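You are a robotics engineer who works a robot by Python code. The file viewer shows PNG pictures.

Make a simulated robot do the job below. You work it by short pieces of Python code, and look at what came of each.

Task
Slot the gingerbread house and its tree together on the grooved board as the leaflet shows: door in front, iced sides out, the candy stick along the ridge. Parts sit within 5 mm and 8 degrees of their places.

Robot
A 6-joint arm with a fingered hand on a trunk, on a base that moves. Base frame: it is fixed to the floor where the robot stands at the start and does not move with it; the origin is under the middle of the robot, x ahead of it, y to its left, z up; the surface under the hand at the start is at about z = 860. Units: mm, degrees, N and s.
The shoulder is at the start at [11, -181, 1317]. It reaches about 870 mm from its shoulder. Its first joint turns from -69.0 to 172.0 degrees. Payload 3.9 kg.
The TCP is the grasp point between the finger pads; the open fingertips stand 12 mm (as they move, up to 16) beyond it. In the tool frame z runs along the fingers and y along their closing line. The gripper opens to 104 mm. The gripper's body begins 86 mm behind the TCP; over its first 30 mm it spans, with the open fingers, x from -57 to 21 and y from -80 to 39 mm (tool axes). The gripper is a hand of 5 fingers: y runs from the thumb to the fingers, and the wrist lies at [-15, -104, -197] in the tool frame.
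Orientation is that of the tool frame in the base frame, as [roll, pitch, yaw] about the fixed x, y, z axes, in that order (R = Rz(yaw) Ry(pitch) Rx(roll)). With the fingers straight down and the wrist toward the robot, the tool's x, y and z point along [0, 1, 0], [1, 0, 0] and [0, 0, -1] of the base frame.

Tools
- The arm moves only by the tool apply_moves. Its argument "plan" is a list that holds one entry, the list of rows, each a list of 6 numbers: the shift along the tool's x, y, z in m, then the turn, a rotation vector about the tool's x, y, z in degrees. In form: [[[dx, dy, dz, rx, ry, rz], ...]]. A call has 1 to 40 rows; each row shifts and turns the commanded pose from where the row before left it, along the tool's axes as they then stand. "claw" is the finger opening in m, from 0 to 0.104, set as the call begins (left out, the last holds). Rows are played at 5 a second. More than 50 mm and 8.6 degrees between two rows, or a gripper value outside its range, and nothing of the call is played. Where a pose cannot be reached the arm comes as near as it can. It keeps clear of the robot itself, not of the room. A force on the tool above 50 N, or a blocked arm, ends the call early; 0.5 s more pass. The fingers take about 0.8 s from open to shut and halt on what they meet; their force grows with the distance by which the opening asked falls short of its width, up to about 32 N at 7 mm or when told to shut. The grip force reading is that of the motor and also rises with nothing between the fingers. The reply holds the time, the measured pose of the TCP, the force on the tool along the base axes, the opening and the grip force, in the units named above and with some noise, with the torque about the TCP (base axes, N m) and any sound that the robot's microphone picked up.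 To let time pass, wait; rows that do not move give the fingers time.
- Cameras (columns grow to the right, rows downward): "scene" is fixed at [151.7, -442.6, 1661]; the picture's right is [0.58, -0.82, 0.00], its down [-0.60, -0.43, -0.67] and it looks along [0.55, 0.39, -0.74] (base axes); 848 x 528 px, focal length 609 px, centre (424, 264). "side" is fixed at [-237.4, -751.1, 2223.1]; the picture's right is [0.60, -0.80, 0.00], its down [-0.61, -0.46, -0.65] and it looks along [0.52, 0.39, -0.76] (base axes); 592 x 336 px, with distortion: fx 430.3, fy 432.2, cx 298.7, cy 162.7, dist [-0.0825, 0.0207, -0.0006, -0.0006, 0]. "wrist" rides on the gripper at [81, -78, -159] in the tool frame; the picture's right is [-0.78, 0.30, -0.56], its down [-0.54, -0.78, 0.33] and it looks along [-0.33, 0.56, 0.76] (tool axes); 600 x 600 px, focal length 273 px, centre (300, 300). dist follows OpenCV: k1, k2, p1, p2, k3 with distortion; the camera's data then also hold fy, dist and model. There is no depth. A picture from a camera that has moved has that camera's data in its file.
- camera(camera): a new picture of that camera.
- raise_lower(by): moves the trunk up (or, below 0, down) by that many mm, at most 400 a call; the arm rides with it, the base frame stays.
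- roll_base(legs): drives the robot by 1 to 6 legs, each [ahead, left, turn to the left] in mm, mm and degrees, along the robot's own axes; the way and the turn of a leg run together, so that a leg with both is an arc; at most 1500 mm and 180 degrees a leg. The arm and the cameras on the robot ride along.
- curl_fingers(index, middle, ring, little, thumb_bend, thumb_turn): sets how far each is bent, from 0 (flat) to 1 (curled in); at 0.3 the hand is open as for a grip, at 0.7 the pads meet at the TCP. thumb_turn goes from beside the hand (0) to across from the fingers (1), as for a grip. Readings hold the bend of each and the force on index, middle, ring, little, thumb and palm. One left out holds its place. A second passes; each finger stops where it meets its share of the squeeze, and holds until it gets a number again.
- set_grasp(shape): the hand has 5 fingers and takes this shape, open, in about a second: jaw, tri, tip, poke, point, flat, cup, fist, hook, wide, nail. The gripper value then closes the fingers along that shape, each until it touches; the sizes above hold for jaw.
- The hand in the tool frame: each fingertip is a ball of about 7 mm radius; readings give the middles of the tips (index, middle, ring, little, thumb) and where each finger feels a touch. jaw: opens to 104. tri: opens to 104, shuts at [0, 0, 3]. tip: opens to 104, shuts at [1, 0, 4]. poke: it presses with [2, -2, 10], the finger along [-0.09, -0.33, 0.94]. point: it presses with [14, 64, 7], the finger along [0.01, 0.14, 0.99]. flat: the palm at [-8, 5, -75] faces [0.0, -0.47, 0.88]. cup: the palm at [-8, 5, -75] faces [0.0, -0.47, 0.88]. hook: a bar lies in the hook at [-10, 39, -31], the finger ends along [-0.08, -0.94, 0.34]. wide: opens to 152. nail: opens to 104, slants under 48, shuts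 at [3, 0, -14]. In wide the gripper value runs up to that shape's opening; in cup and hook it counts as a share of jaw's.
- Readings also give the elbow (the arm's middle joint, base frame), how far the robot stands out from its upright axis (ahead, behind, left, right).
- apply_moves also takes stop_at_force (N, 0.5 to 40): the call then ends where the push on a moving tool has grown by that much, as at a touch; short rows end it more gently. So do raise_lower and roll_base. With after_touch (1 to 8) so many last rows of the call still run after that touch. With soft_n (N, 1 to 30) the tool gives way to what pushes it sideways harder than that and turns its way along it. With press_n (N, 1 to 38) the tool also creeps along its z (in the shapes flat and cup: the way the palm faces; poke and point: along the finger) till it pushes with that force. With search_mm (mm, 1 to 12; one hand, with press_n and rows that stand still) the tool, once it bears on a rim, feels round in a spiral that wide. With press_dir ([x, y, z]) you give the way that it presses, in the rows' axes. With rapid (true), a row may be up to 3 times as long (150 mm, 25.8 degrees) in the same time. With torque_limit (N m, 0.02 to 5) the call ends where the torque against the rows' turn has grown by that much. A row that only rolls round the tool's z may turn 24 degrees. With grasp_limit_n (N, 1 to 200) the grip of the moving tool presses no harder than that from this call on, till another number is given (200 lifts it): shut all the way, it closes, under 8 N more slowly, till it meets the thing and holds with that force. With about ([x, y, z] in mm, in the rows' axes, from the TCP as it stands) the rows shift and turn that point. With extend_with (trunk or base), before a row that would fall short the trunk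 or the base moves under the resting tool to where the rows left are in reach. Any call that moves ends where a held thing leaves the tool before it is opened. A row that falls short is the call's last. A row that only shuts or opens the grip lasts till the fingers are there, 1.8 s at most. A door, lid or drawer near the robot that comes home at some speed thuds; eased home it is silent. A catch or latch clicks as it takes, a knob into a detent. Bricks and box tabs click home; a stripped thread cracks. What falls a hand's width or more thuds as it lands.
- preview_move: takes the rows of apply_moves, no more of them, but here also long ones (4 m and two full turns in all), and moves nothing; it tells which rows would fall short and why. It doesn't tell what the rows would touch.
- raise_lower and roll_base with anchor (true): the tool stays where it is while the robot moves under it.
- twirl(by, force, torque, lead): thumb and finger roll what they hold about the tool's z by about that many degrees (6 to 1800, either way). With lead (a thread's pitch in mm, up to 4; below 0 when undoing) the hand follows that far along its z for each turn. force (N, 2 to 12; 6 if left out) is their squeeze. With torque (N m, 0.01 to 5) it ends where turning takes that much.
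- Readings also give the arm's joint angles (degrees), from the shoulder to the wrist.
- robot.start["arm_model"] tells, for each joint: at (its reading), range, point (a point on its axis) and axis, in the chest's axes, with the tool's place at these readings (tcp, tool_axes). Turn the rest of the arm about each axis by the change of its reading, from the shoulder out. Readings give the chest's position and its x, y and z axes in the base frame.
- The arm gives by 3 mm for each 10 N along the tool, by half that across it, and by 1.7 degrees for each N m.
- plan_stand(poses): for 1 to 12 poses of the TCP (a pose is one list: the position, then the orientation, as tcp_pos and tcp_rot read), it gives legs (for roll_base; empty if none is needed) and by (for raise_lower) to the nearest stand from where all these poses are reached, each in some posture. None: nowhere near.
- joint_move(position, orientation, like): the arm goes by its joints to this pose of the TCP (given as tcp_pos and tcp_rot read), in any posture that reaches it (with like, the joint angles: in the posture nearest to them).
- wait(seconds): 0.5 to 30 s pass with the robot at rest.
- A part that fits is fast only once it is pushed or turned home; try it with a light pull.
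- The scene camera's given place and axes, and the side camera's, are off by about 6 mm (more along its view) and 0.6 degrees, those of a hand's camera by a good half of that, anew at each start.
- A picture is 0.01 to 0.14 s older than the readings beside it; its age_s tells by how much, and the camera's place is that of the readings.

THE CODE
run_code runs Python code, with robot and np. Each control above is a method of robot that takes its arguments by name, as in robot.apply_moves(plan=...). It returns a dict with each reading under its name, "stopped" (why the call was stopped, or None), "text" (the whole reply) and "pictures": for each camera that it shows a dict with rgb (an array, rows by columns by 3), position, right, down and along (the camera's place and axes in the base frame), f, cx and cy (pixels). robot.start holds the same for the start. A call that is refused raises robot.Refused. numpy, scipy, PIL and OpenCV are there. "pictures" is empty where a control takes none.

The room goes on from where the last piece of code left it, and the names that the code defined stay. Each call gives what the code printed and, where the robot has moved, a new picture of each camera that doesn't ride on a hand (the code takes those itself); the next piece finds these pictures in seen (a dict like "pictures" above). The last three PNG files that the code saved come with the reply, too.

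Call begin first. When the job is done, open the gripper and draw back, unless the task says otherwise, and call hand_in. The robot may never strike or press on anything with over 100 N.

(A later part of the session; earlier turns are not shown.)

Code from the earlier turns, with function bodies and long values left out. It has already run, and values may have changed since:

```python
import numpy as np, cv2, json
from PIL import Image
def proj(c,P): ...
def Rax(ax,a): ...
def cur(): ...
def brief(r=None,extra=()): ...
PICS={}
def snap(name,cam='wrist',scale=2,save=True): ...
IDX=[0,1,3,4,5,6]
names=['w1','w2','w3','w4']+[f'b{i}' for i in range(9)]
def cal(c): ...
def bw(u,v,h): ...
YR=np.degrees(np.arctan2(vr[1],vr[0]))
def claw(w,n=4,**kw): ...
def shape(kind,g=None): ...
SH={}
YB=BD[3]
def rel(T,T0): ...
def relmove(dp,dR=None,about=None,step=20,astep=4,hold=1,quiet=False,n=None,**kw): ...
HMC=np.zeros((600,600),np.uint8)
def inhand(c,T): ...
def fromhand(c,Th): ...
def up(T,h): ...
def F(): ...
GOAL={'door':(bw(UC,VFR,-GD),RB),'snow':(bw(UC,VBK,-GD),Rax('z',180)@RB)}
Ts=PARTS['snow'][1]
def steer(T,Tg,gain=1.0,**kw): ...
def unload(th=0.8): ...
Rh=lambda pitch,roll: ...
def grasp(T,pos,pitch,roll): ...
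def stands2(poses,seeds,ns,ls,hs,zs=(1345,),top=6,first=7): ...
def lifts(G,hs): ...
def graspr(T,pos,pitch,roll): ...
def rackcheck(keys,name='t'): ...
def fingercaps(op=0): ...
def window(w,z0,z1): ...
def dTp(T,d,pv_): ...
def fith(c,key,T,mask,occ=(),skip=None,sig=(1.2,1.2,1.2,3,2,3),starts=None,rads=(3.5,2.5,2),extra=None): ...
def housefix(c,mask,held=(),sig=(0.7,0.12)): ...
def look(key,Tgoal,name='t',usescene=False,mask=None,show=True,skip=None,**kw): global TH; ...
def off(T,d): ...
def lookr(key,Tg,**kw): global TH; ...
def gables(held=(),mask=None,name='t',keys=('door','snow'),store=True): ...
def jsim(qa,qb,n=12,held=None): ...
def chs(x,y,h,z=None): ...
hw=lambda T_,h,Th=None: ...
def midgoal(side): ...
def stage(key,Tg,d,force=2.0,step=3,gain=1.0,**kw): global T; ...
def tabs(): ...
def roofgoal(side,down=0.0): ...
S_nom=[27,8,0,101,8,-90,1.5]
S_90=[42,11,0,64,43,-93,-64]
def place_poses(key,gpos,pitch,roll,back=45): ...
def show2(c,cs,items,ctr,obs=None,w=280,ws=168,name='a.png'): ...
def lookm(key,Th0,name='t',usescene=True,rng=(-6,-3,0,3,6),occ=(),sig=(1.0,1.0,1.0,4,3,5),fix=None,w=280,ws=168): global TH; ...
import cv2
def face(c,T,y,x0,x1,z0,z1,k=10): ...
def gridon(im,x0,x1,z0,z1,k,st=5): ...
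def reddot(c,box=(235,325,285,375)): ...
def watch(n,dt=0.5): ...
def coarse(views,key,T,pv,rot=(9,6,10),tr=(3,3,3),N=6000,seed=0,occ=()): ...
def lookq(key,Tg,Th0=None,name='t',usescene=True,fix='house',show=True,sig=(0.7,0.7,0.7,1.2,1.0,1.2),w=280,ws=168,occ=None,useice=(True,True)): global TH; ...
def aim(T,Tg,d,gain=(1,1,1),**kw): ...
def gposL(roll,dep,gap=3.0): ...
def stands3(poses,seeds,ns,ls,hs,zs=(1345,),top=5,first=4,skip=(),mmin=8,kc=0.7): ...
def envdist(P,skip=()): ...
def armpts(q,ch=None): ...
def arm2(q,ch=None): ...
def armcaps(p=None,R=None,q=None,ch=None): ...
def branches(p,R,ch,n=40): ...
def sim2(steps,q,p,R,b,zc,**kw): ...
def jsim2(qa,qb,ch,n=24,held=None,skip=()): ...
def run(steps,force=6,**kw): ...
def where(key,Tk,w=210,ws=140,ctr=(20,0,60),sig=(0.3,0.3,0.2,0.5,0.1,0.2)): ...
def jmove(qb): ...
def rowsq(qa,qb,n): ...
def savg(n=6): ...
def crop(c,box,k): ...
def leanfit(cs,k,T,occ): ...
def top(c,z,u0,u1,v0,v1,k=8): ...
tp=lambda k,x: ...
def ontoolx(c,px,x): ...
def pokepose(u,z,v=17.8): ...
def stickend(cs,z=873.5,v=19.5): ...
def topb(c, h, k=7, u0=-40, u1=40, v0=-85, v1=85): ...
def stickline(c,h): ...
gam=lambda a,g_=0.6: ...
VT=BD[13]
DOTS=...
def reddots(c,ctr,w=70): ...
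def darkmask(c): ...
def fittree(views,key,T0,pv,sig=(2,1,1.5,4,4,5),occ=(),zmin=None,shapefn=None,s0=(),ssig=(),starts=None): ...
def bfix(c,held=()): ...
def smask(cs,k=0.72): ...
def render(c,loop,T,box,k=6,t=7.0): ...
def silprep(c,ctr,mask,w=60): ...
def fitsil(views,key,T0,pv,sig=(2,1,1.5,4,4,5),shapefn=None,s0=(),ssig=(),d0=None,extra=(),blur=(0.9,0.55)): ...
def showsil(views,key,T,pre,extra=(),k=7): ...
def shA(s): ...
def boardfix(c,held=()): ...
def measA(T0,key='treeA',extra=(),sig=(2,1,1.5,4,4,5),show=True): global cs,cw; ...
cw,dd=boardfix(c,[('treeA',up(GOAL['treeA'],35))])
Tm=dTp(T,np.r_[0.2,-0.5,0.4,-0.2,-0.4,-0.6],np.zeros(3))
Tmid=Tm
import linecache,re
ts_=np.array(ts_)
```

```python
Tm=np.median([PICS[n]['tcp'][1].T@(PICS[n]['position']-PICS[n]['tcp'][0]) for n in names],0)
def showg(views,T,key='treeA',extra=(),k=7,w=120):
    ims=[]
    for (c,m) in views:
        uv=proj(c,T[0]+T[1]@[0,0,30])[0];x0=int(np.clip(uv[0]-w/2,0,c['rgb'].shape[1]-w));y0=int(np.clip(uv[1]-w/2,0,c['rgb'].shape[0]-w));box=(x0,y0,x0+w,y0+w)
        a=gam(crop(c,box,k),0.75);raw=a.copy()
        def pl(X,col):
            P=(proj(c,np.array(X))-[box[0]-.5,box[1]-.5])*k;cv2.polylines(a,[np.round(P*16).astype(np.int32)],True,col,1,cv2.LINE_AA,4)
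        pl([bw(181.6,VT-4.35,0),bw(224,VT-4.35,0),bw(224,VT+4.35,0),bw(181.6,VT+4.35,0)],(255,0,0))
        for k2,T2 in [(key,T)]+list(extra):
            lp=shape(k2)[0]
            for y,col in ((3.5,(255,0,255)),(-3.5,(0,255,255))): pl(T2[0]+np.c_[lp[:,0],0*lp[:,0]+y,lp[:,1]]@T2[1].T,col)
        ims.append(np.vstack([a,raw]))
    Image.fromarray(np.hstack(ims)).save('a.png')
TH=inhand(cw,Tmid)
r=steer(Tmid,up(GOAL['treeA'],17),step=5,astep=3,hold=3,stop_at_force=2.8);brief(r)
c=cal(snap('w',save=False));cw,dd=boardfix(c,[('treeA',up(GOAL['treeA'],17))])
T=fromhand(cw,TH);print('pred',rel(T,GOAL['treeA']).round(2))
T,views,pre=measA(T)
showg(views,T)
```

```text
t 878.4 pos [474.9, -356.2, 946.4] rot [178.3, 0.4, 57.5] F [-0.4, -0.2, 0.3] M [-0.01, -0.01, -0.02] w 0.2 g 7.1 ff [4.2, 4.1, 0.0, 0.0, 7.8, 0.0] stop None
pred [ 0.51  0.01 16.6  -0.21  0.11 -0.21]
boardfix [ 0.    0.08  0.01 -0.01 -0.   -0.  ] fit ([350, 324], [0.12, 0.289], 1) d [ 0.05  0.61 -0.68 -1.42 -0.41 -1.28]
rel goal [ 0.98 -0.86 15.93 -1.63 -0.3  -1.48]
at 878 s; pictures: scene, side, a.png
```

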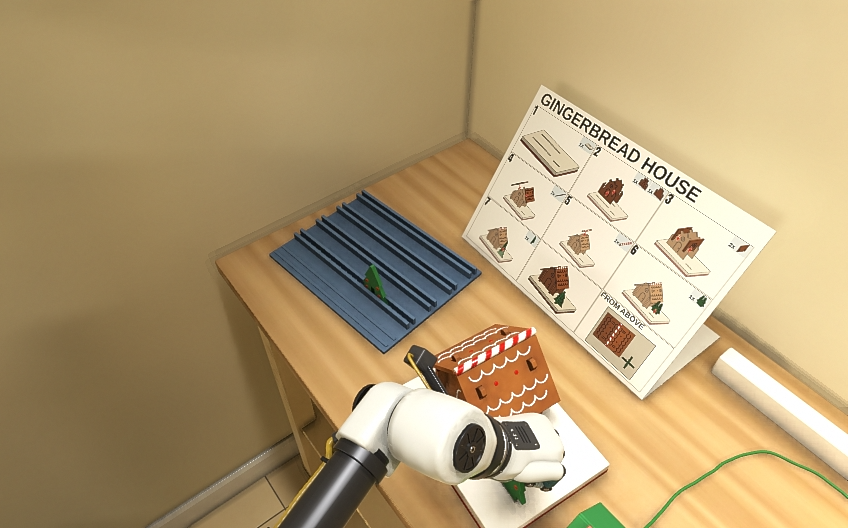

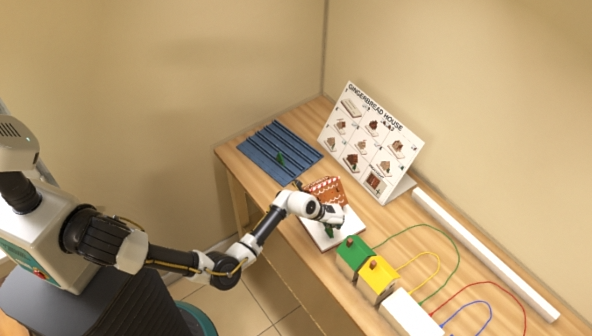

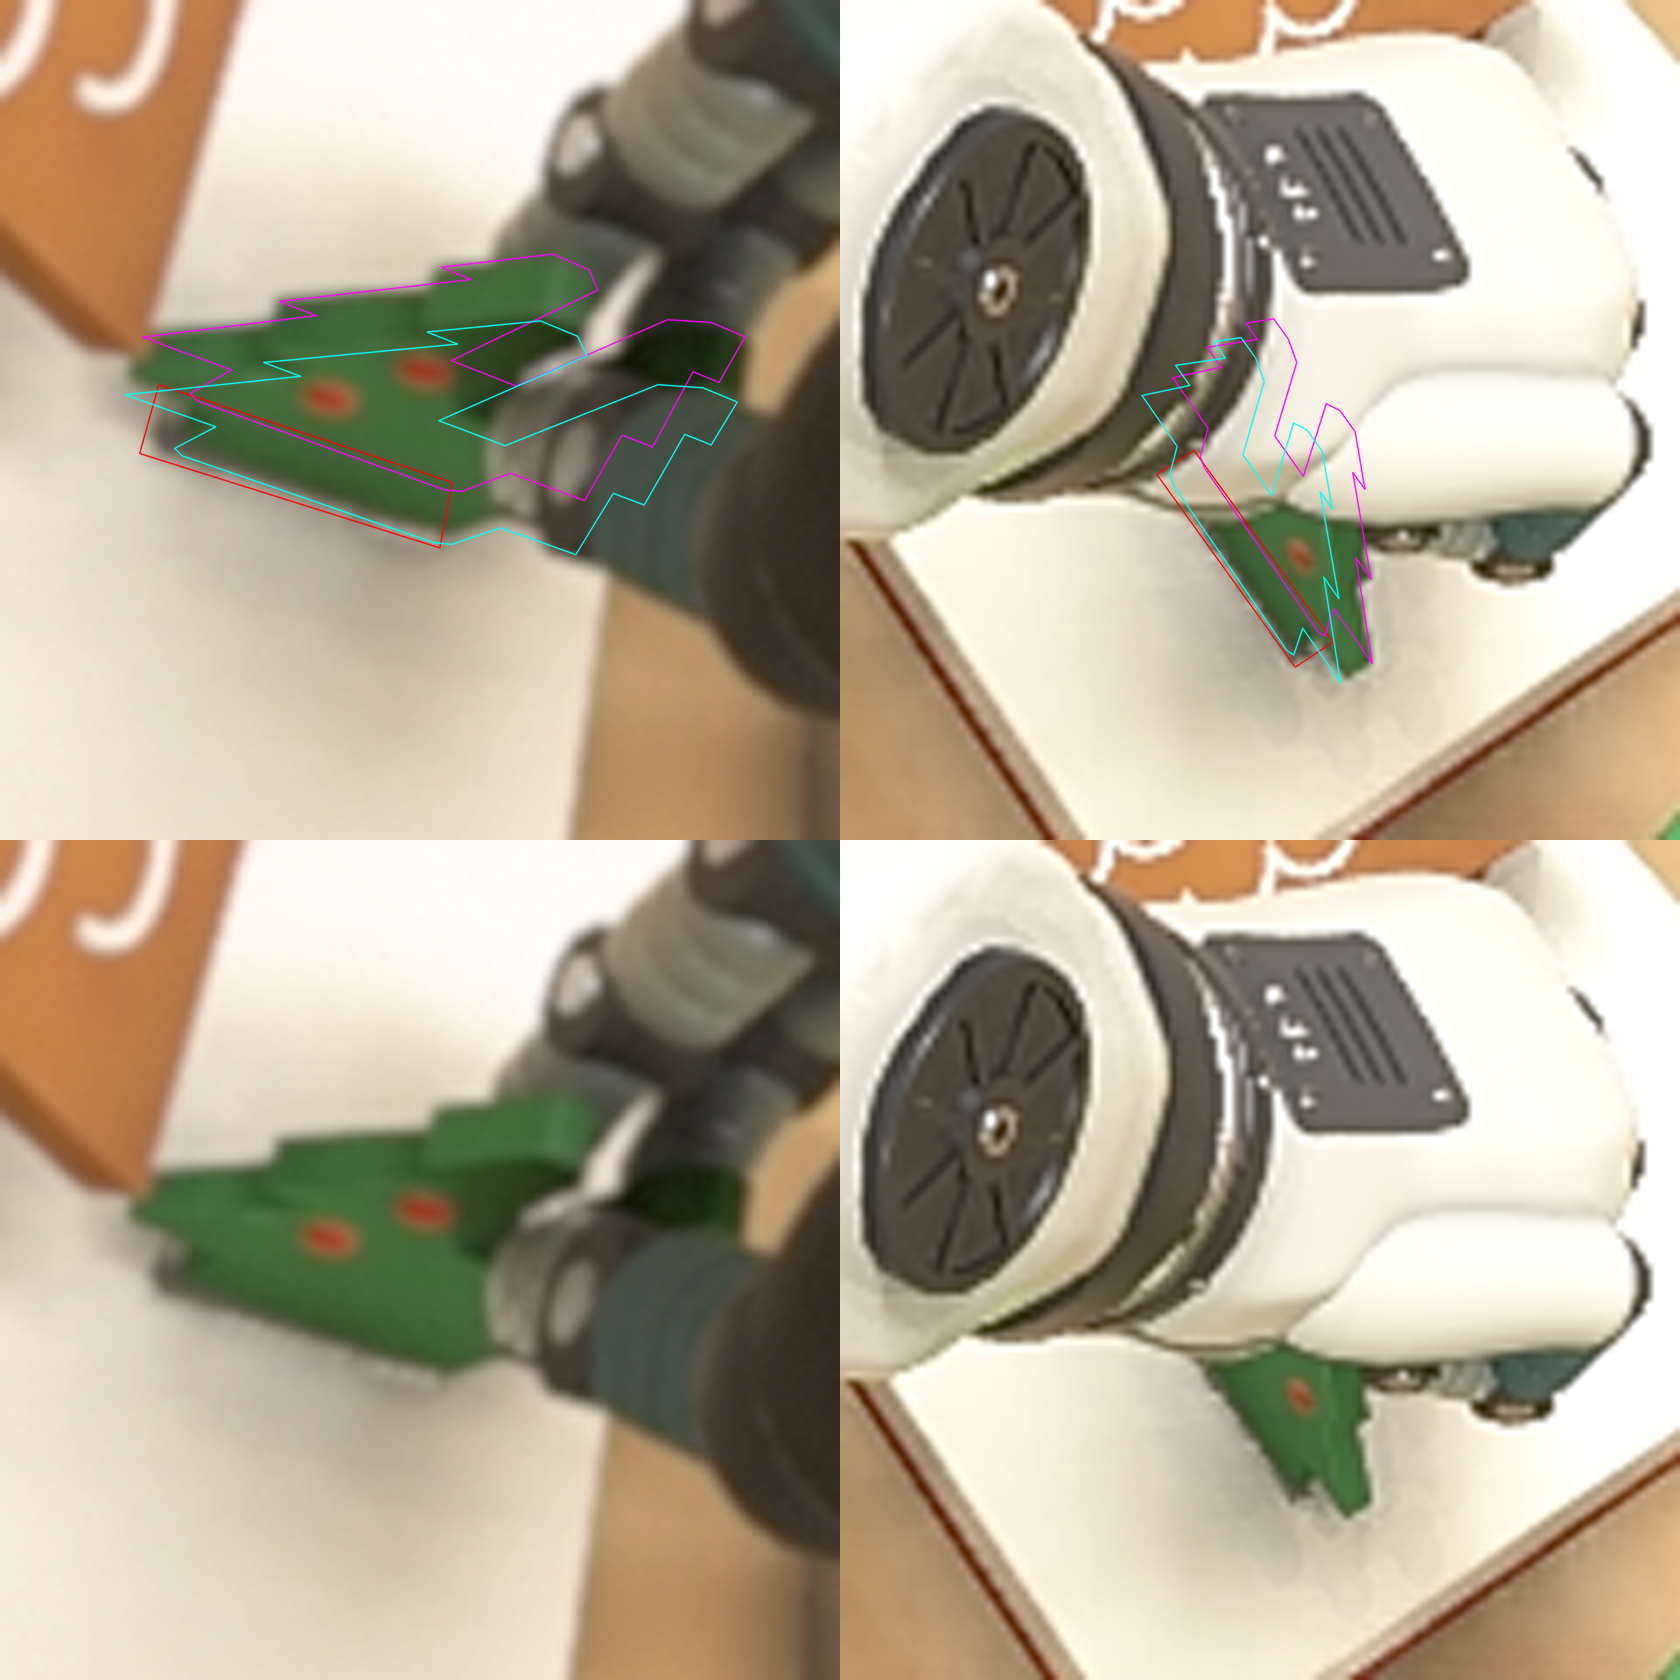

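```python
G=GOAL['treeA']
r=relmove(G[1]@[-0.8,0.3,0],Rax('z',0.7),about=T[0],hold=2)
z0=cur()[0][2];f0=F();print(f0)
for i in range(4):
    r=relmove([0,0,-2],step=1,hold=3,stop_at_force=2.6,quiet=True);print(round(cur()[0][2]-z0,1),np.round(r['mean force'],1) if 'mean force' in r else r['force'],r['stopped'])
    if r['stopped'] or abs(np.array(r.get('mean force',[0,0,0]))-f0).max()>1.2: break
c=cal(snap('w',save=False));cw,dd=boardfix(c,[('treeA',up(G,10))])
T=fromhand(cw,TH);print('pred',rel(T,G).round(2))
T,views,pre=measA(T)
showg(views,T)
```

```text
t 879.1 pos [475.6, -356.1, 948.3] rot [178.6, 0.3, 58.1] F [-0.2, 0.0, 0.2] M [-0.04, 0.01, 0.02] w 0.2 g 7.0 ff [4.0, 4.0, 0.0, 0.1, 7.8, 0.0] stop None
[ 0.03 -0.01 -0.11]
-1.2 [ 0.   0.  -0.1] None
-3.5 [ 0.1 -0.1 -0.2] None
-6.4 [ 0.2 -0.3 -0.5] None
-8.6 [ 0.1 -0.1 -0.2] None
pred [ 0.24  0.63  8.05 -0.31  0.15  0.34]
boardfix [-0.06 -0.35 -0.03  0.04 -0.    0.01] fit ([448, 238], [0.129, 0.326], 2) d [-0.18  0.21 -0.47 -0.31 -1.16 -1.15]
rel goal [ 1.34  0.56  7.51 -0.62 -1.01 -0.81]
at 885 s; pictures: scene, side, a.png
```

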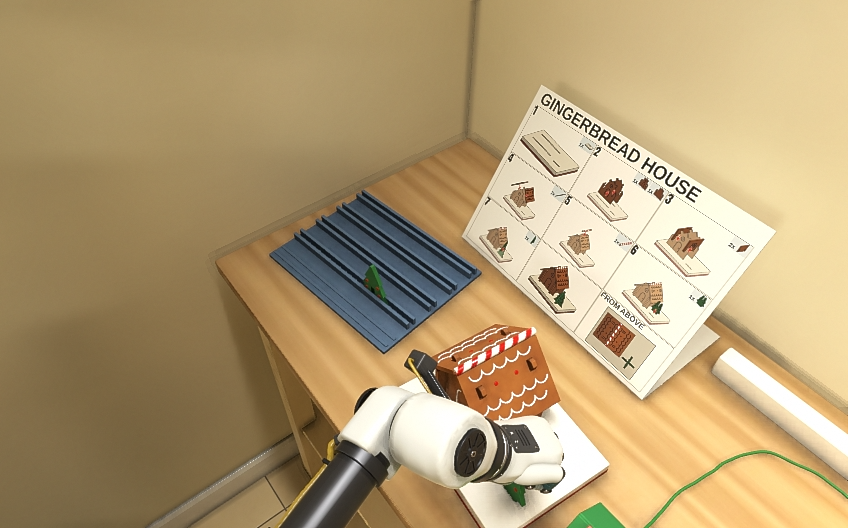

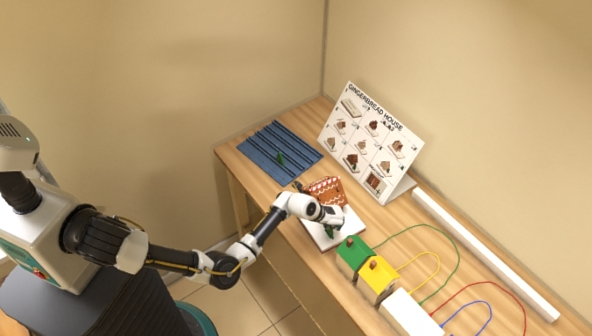

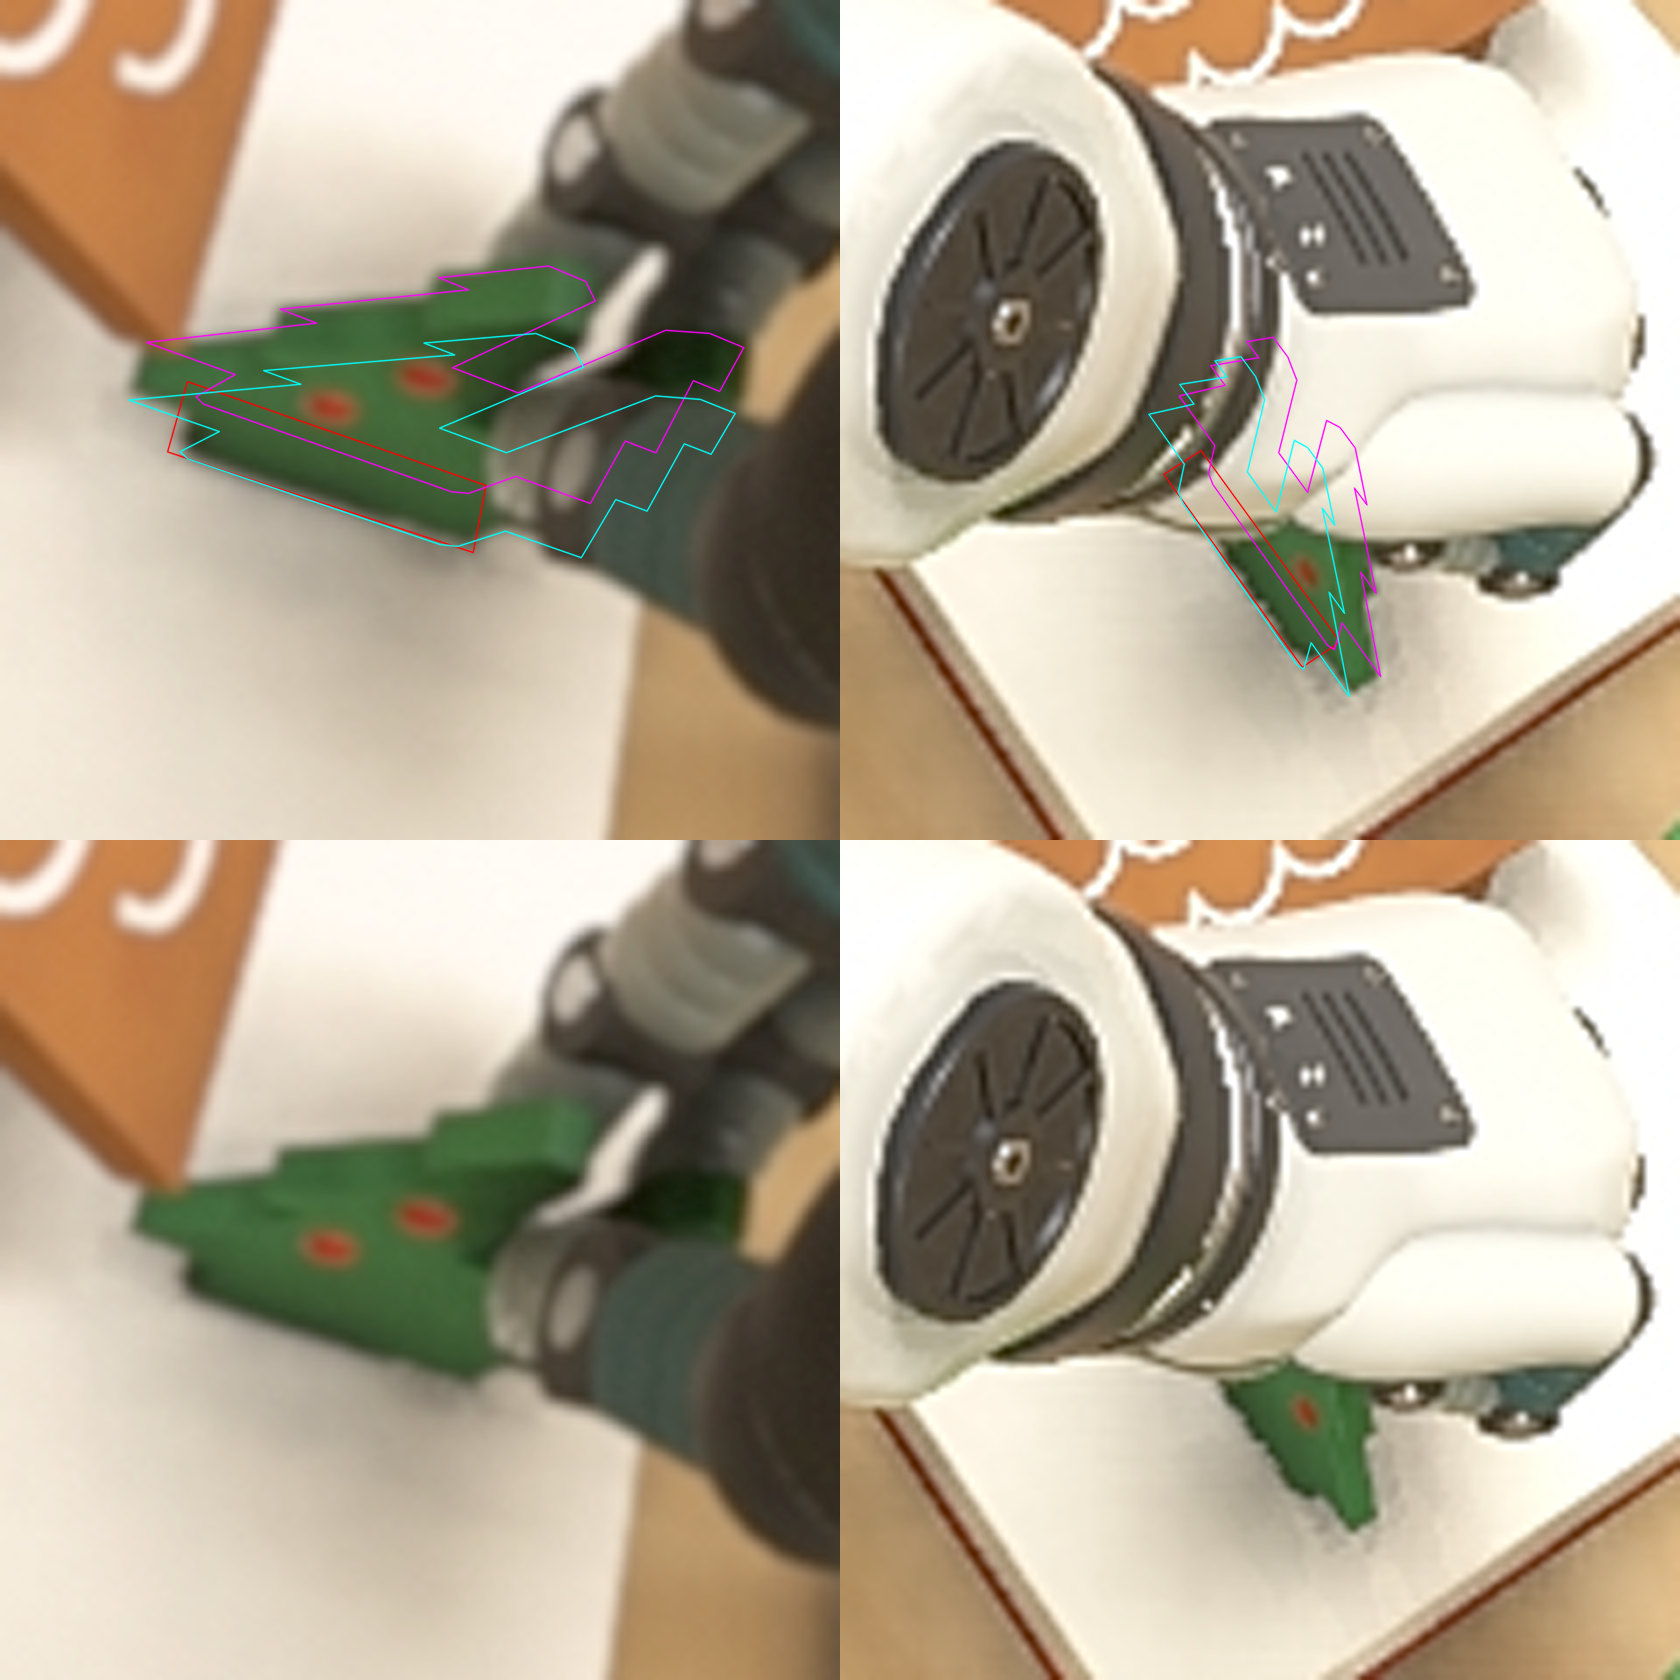

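```python
z0=cur()[0][2];f0=F();print(f0)
for i in range(8):
    r=relmove([0,0,-1.5],step=0.75,hold=3,stop_at_force=2.6,quiet=True);fm=np.array(r['mean force']) if 'mean force' in r else F();print(round(cur()[0][2]-z0,1),np.round(fm,1),r['stopped'])
    if r['stopped'] or abs(fm-f0).max()>1.3: break
c=cal(snap('w',save=False));cw,dd=boardfix(c,[('treeA',up(G,0))])
T=fromhand(cw,TH);print('pred',rel(T,G).round(2))
T,views,pre=measA(T)
showg(views,T)
```

```text
[ 0.15 -0.31 -0.55]
-1.5 [-0.2 -0.3  0.2] None
-2.8 [-0.3 -0.1 -0.1] None
-2.9 [-0.3 -0.1 -0. ] None
-5.1 [-0.1 -0.2 -0.2] None
-7.8 [0.  0.1 0.5] None
-7.6 [ 0.  -0.2  1.2] None
pred [-0.42  1.01  0.62 -0.34  0.14  0.38]
boardfix [-0.19  0.16  0.04 -0.02 -0.02  0.  ] fit ([479, 233], [0.162, 0.394], 2) d [-1.07 -0.83  1.66  1.83 -1.92  0.11]
rel goal [ 0.63  2.22  2.23  1.5  -1.77  0.49]
at 893 s; pictures: scene, side, a.png
```

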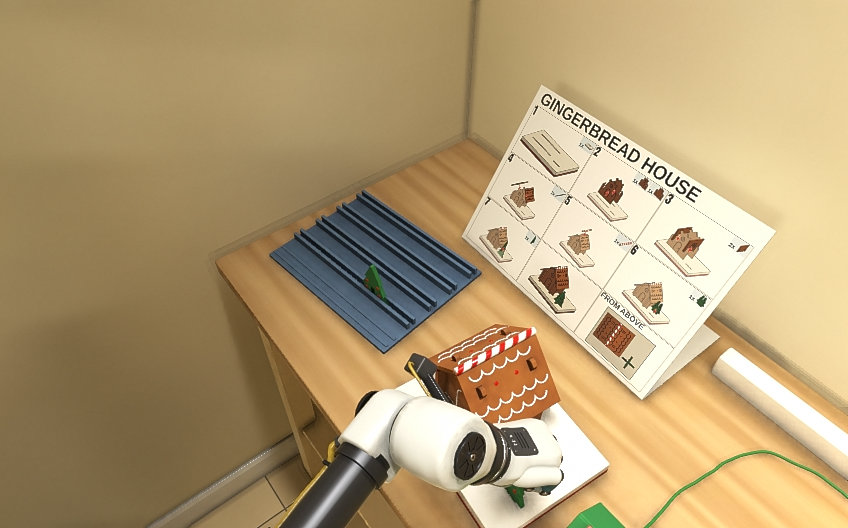

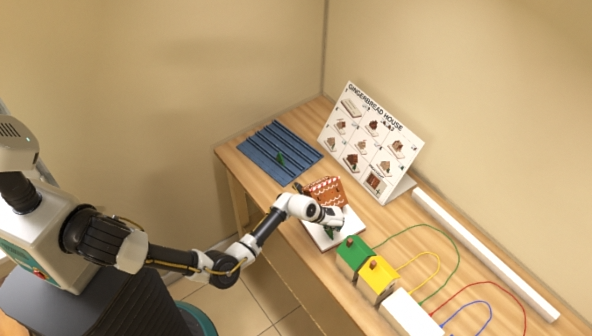

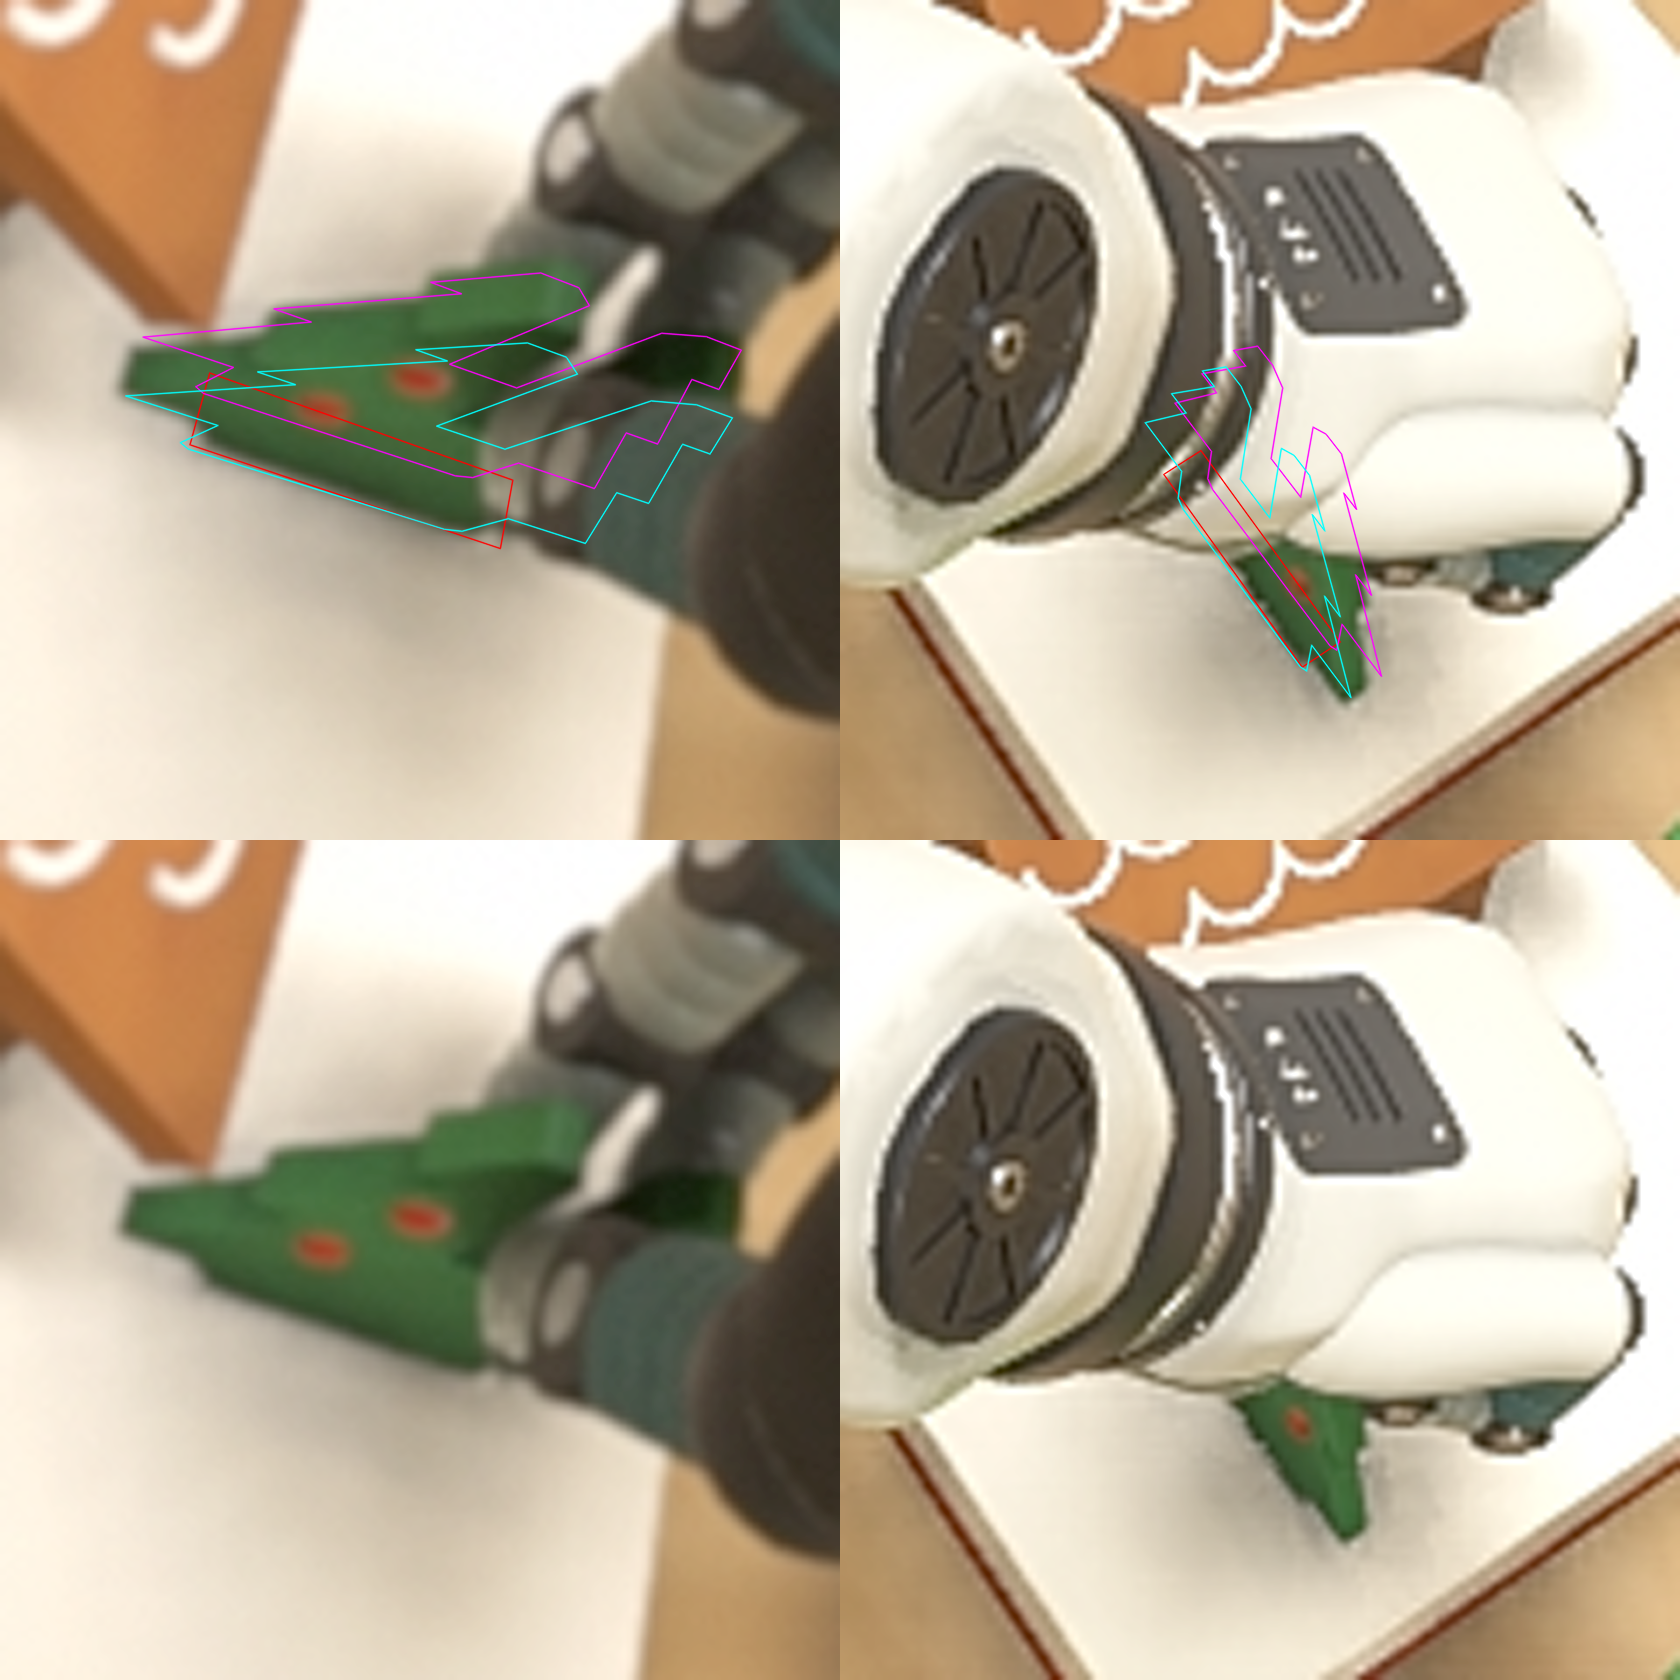

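```python
r=relmove([0,0,-1.2],step=0.6,hold=3,stop_at_force=2.6,quiet=True);print(cur()[0],F(),r['stopped'])
unload()
r=claw(0,3,grasp_limit_n=4);brief(r)
r=claw(12,4);brief(r)
r=claw(28,5);brief(r);print(F())
r=relmove([0,0,35],step=5,hold=2,stop_at_force=2.8)
r=relmove([0,0,35],step=10,hold=2,stop_at_force=2.8)
c=cal(snap('w',save=False));cw,dd=boardfix(c,[('treeA',G)]);cs=savg(5);views=[(cw,HMC),(cs,smask(cs,0.6))]
showg(views,G)
```

```text
[ 476.6 -356.6  930.4] [-0.78 -0.06  1.  ] stopped in row 4: the force on the tool changed by as much as was asked; the commanded pose now lies on the row's line, as far along as the tool got
unloaded [-0.04  0.52  0.37]
t 897.2 pos [475.5, -356.4, 930.8] rot [178.5, 0.3, 58.1] F [-0.6, 0.1, 0.4] M [0.02, -0.01, 0.02] w 0.1 g 2.6 ff [1.9, 3.0, 0.0, 0.0, 5.0, 0.1] stop None
t 898.8 pos [475.6, -356.1, 930.6] rot [178.5, 0.3, 58.1] F [0.3, 0.7, -0.2] M [-0.02, 0.01, 0.02] w 13.7 g 0.0 ff [0.0, 0.1, 0.1, 0.1, 0.0, 0.0] stop None
t 900.4 pos [475.6, -356.2, 930.6] rot [178.5, 0.3, 58.1] F [0.9, 0.5, -0.5] M [0.01, 0.01, -0.01] w 28.6 g 0.0 ff [0.1, 0.0, 0.1, 0.1, 0.0, 0.1] stop None
[-0.08  0.31 -0.19]
t 902.9 pos [476.0, -355.5, 967.3] rot [178.5, 0.3, 58.1] F [-1.0, -0.1, 0.3] M [0.0, 0.02, -0.02] w 28.6 g 0.1 ff [0.1, 0.0, 0.1, 0.1, 0.0, 0.0] stop None
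t 905.2 pos [477.4, -356.3, 1001.6] rot [178.5, 0.3, 58.1] F [-0.1, 0.7, 0.1] M [0.0, 0.02, 0.01] w 28.6 g 0.0 ff [0.0, 0.0, 0.0, 0.1, 0.0, 0.0] stop None
at 905 s; pictures: scene, side, a.png
```

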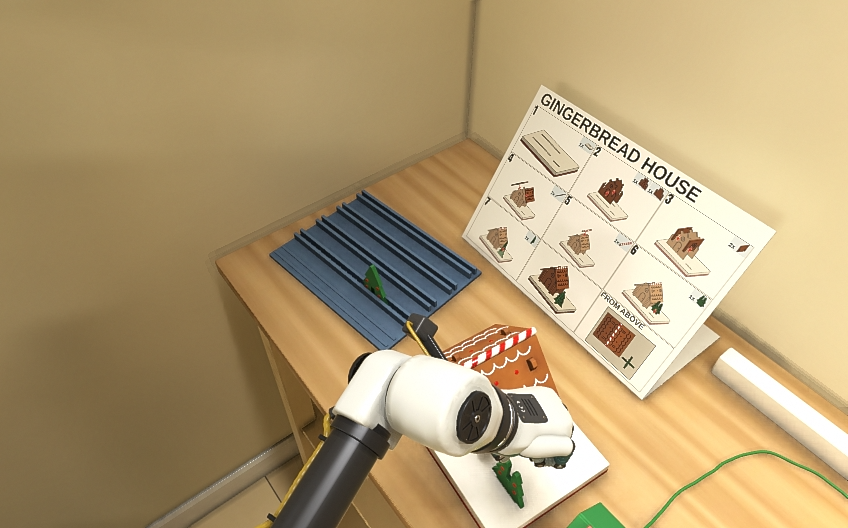

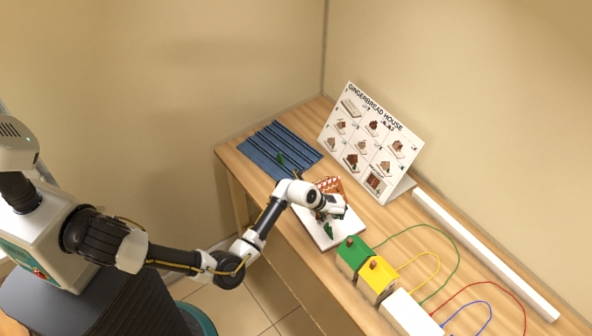

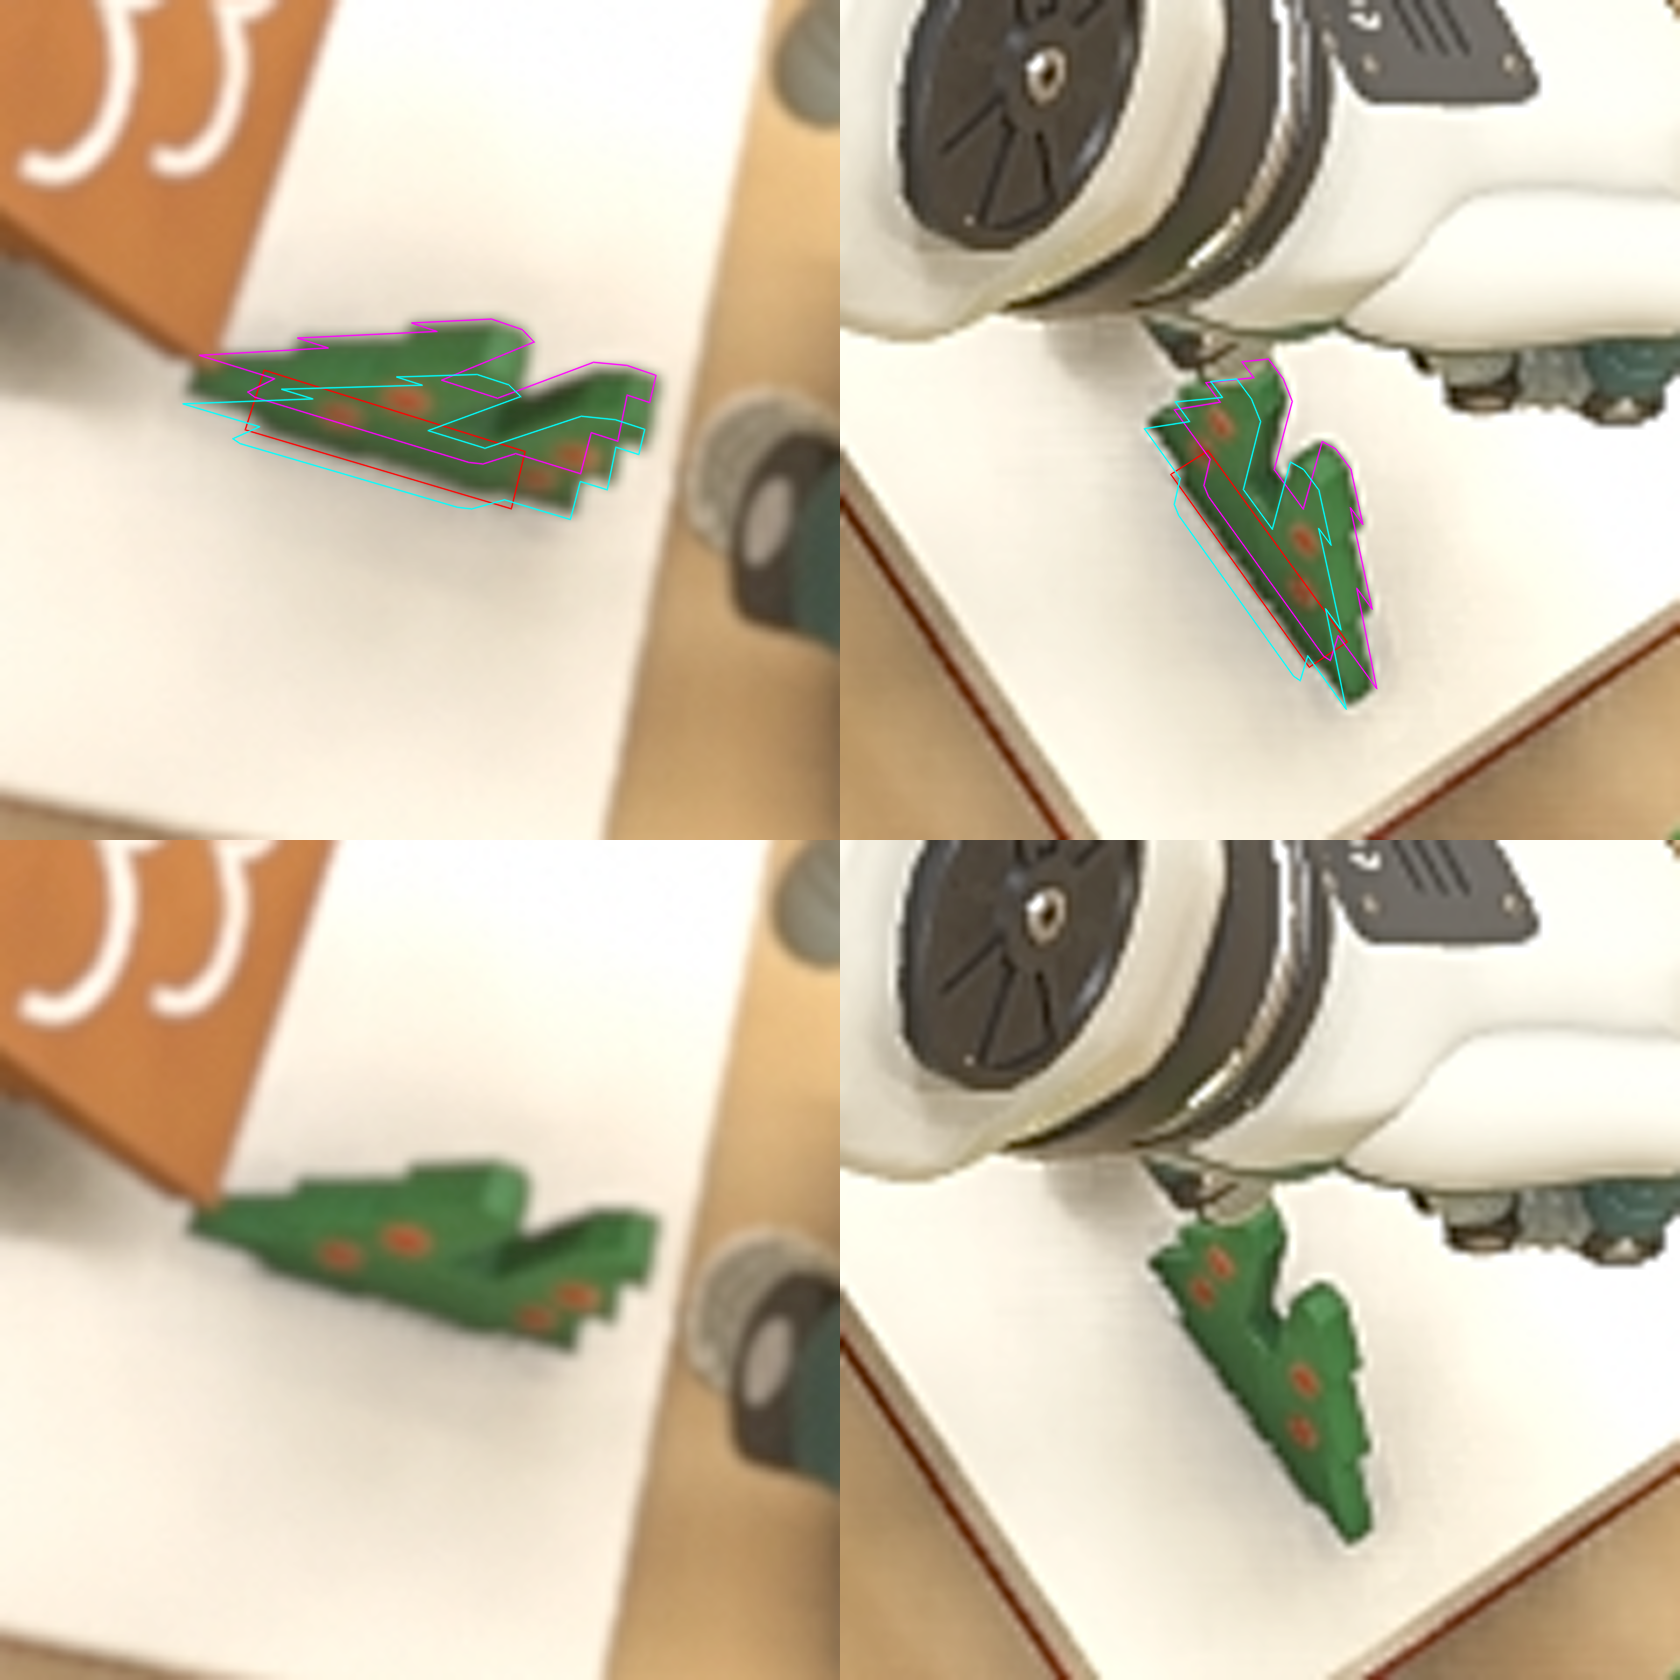

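```python
print(SH['treeA'][0].round(1).tolist());print(SH['treeB'][0].round(1).tolist());print(DOTS)
lp=SH['treeA'][0];SH['treeAv']=[lp[lp[:,1]>14]];DOTS['treeAv']=DOTS['treeA']
pv=np.array([0,0,10.])
TA,pre,qq,d=fitsil(views,'treeAv',G,pv,sig=(2,1,1,3,2,2))
print(qq,rel(TA,G).round(2))
showg(views,TA,'treeAv')
print(S_nom,S_90,IDX,YB,YR)
```

```text
[[17.8, 1.8], [19.5, 3.5], [19.5, 15.5], [30.9, 15.5], [20.3, 39.3], [24.7, 39.3], [14.0, 61.8], [17.5, 61.8], [11.8, 73.7], [7.5, 73.7], [4.3, 70.5], [4.3, 41.3], [-4.3, 41.3], [-4.3, 70.5], [-7.5, 73.7], [-11.8, 73.7], [-17.5, 61.8], [-14.0, 61.8], [-24.7, 39.3], [-20.3, 39.3], [-30.9, 15.5], [-19.5, 15.5], [-19.5, 3.5], [-17.8, 1.8]]
[[4.3, 26.3], [4.3, 3.0], [7.3, 0.0], [31.5, 0.0], [20.3, 24.3], [24.7, 24.3], [14.0, 46.8], [17.5, 46.8], [1.0, 81.0], [-1.0, 81.0], [-17.5, 46.8], [-14.0, 46.8], [-24.7, 24.3], [-20.3, 24.3], [-31.5, 0.0], [-7.3, 0.0], [-4.3, 3.0], [-4.3, 26.3]]
{'treeA': array([[-12.6,  -4.6,  49.9],
       [ 12.6,  -4.6,  49.9],
       [-15. ,  -4.6,  33. ],
       [ 15. ,  -4.6,  33. ]]), 'treeB': array([[-12.6,  -4.6,  34.9],
       [ 12.6,  -4.6,  34.9],
       [-15. ,  -4.6,  18. ],
       [ 15. ,  -4.6,  18. ]])}
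([720, 838], [0.122, 0.129], 6) [ 0.12 -0.84  1.68 -0.09 -0.1  -0.47]
[27, 8, 0, 101, 8, -90, 1.5] [42, 11, 0, 64, 43, -93, -64] [0, 1, 3, 4, 5, 6] -22.453171872049168 -8.753930379246142
at 905 s; pictures: a.png
```

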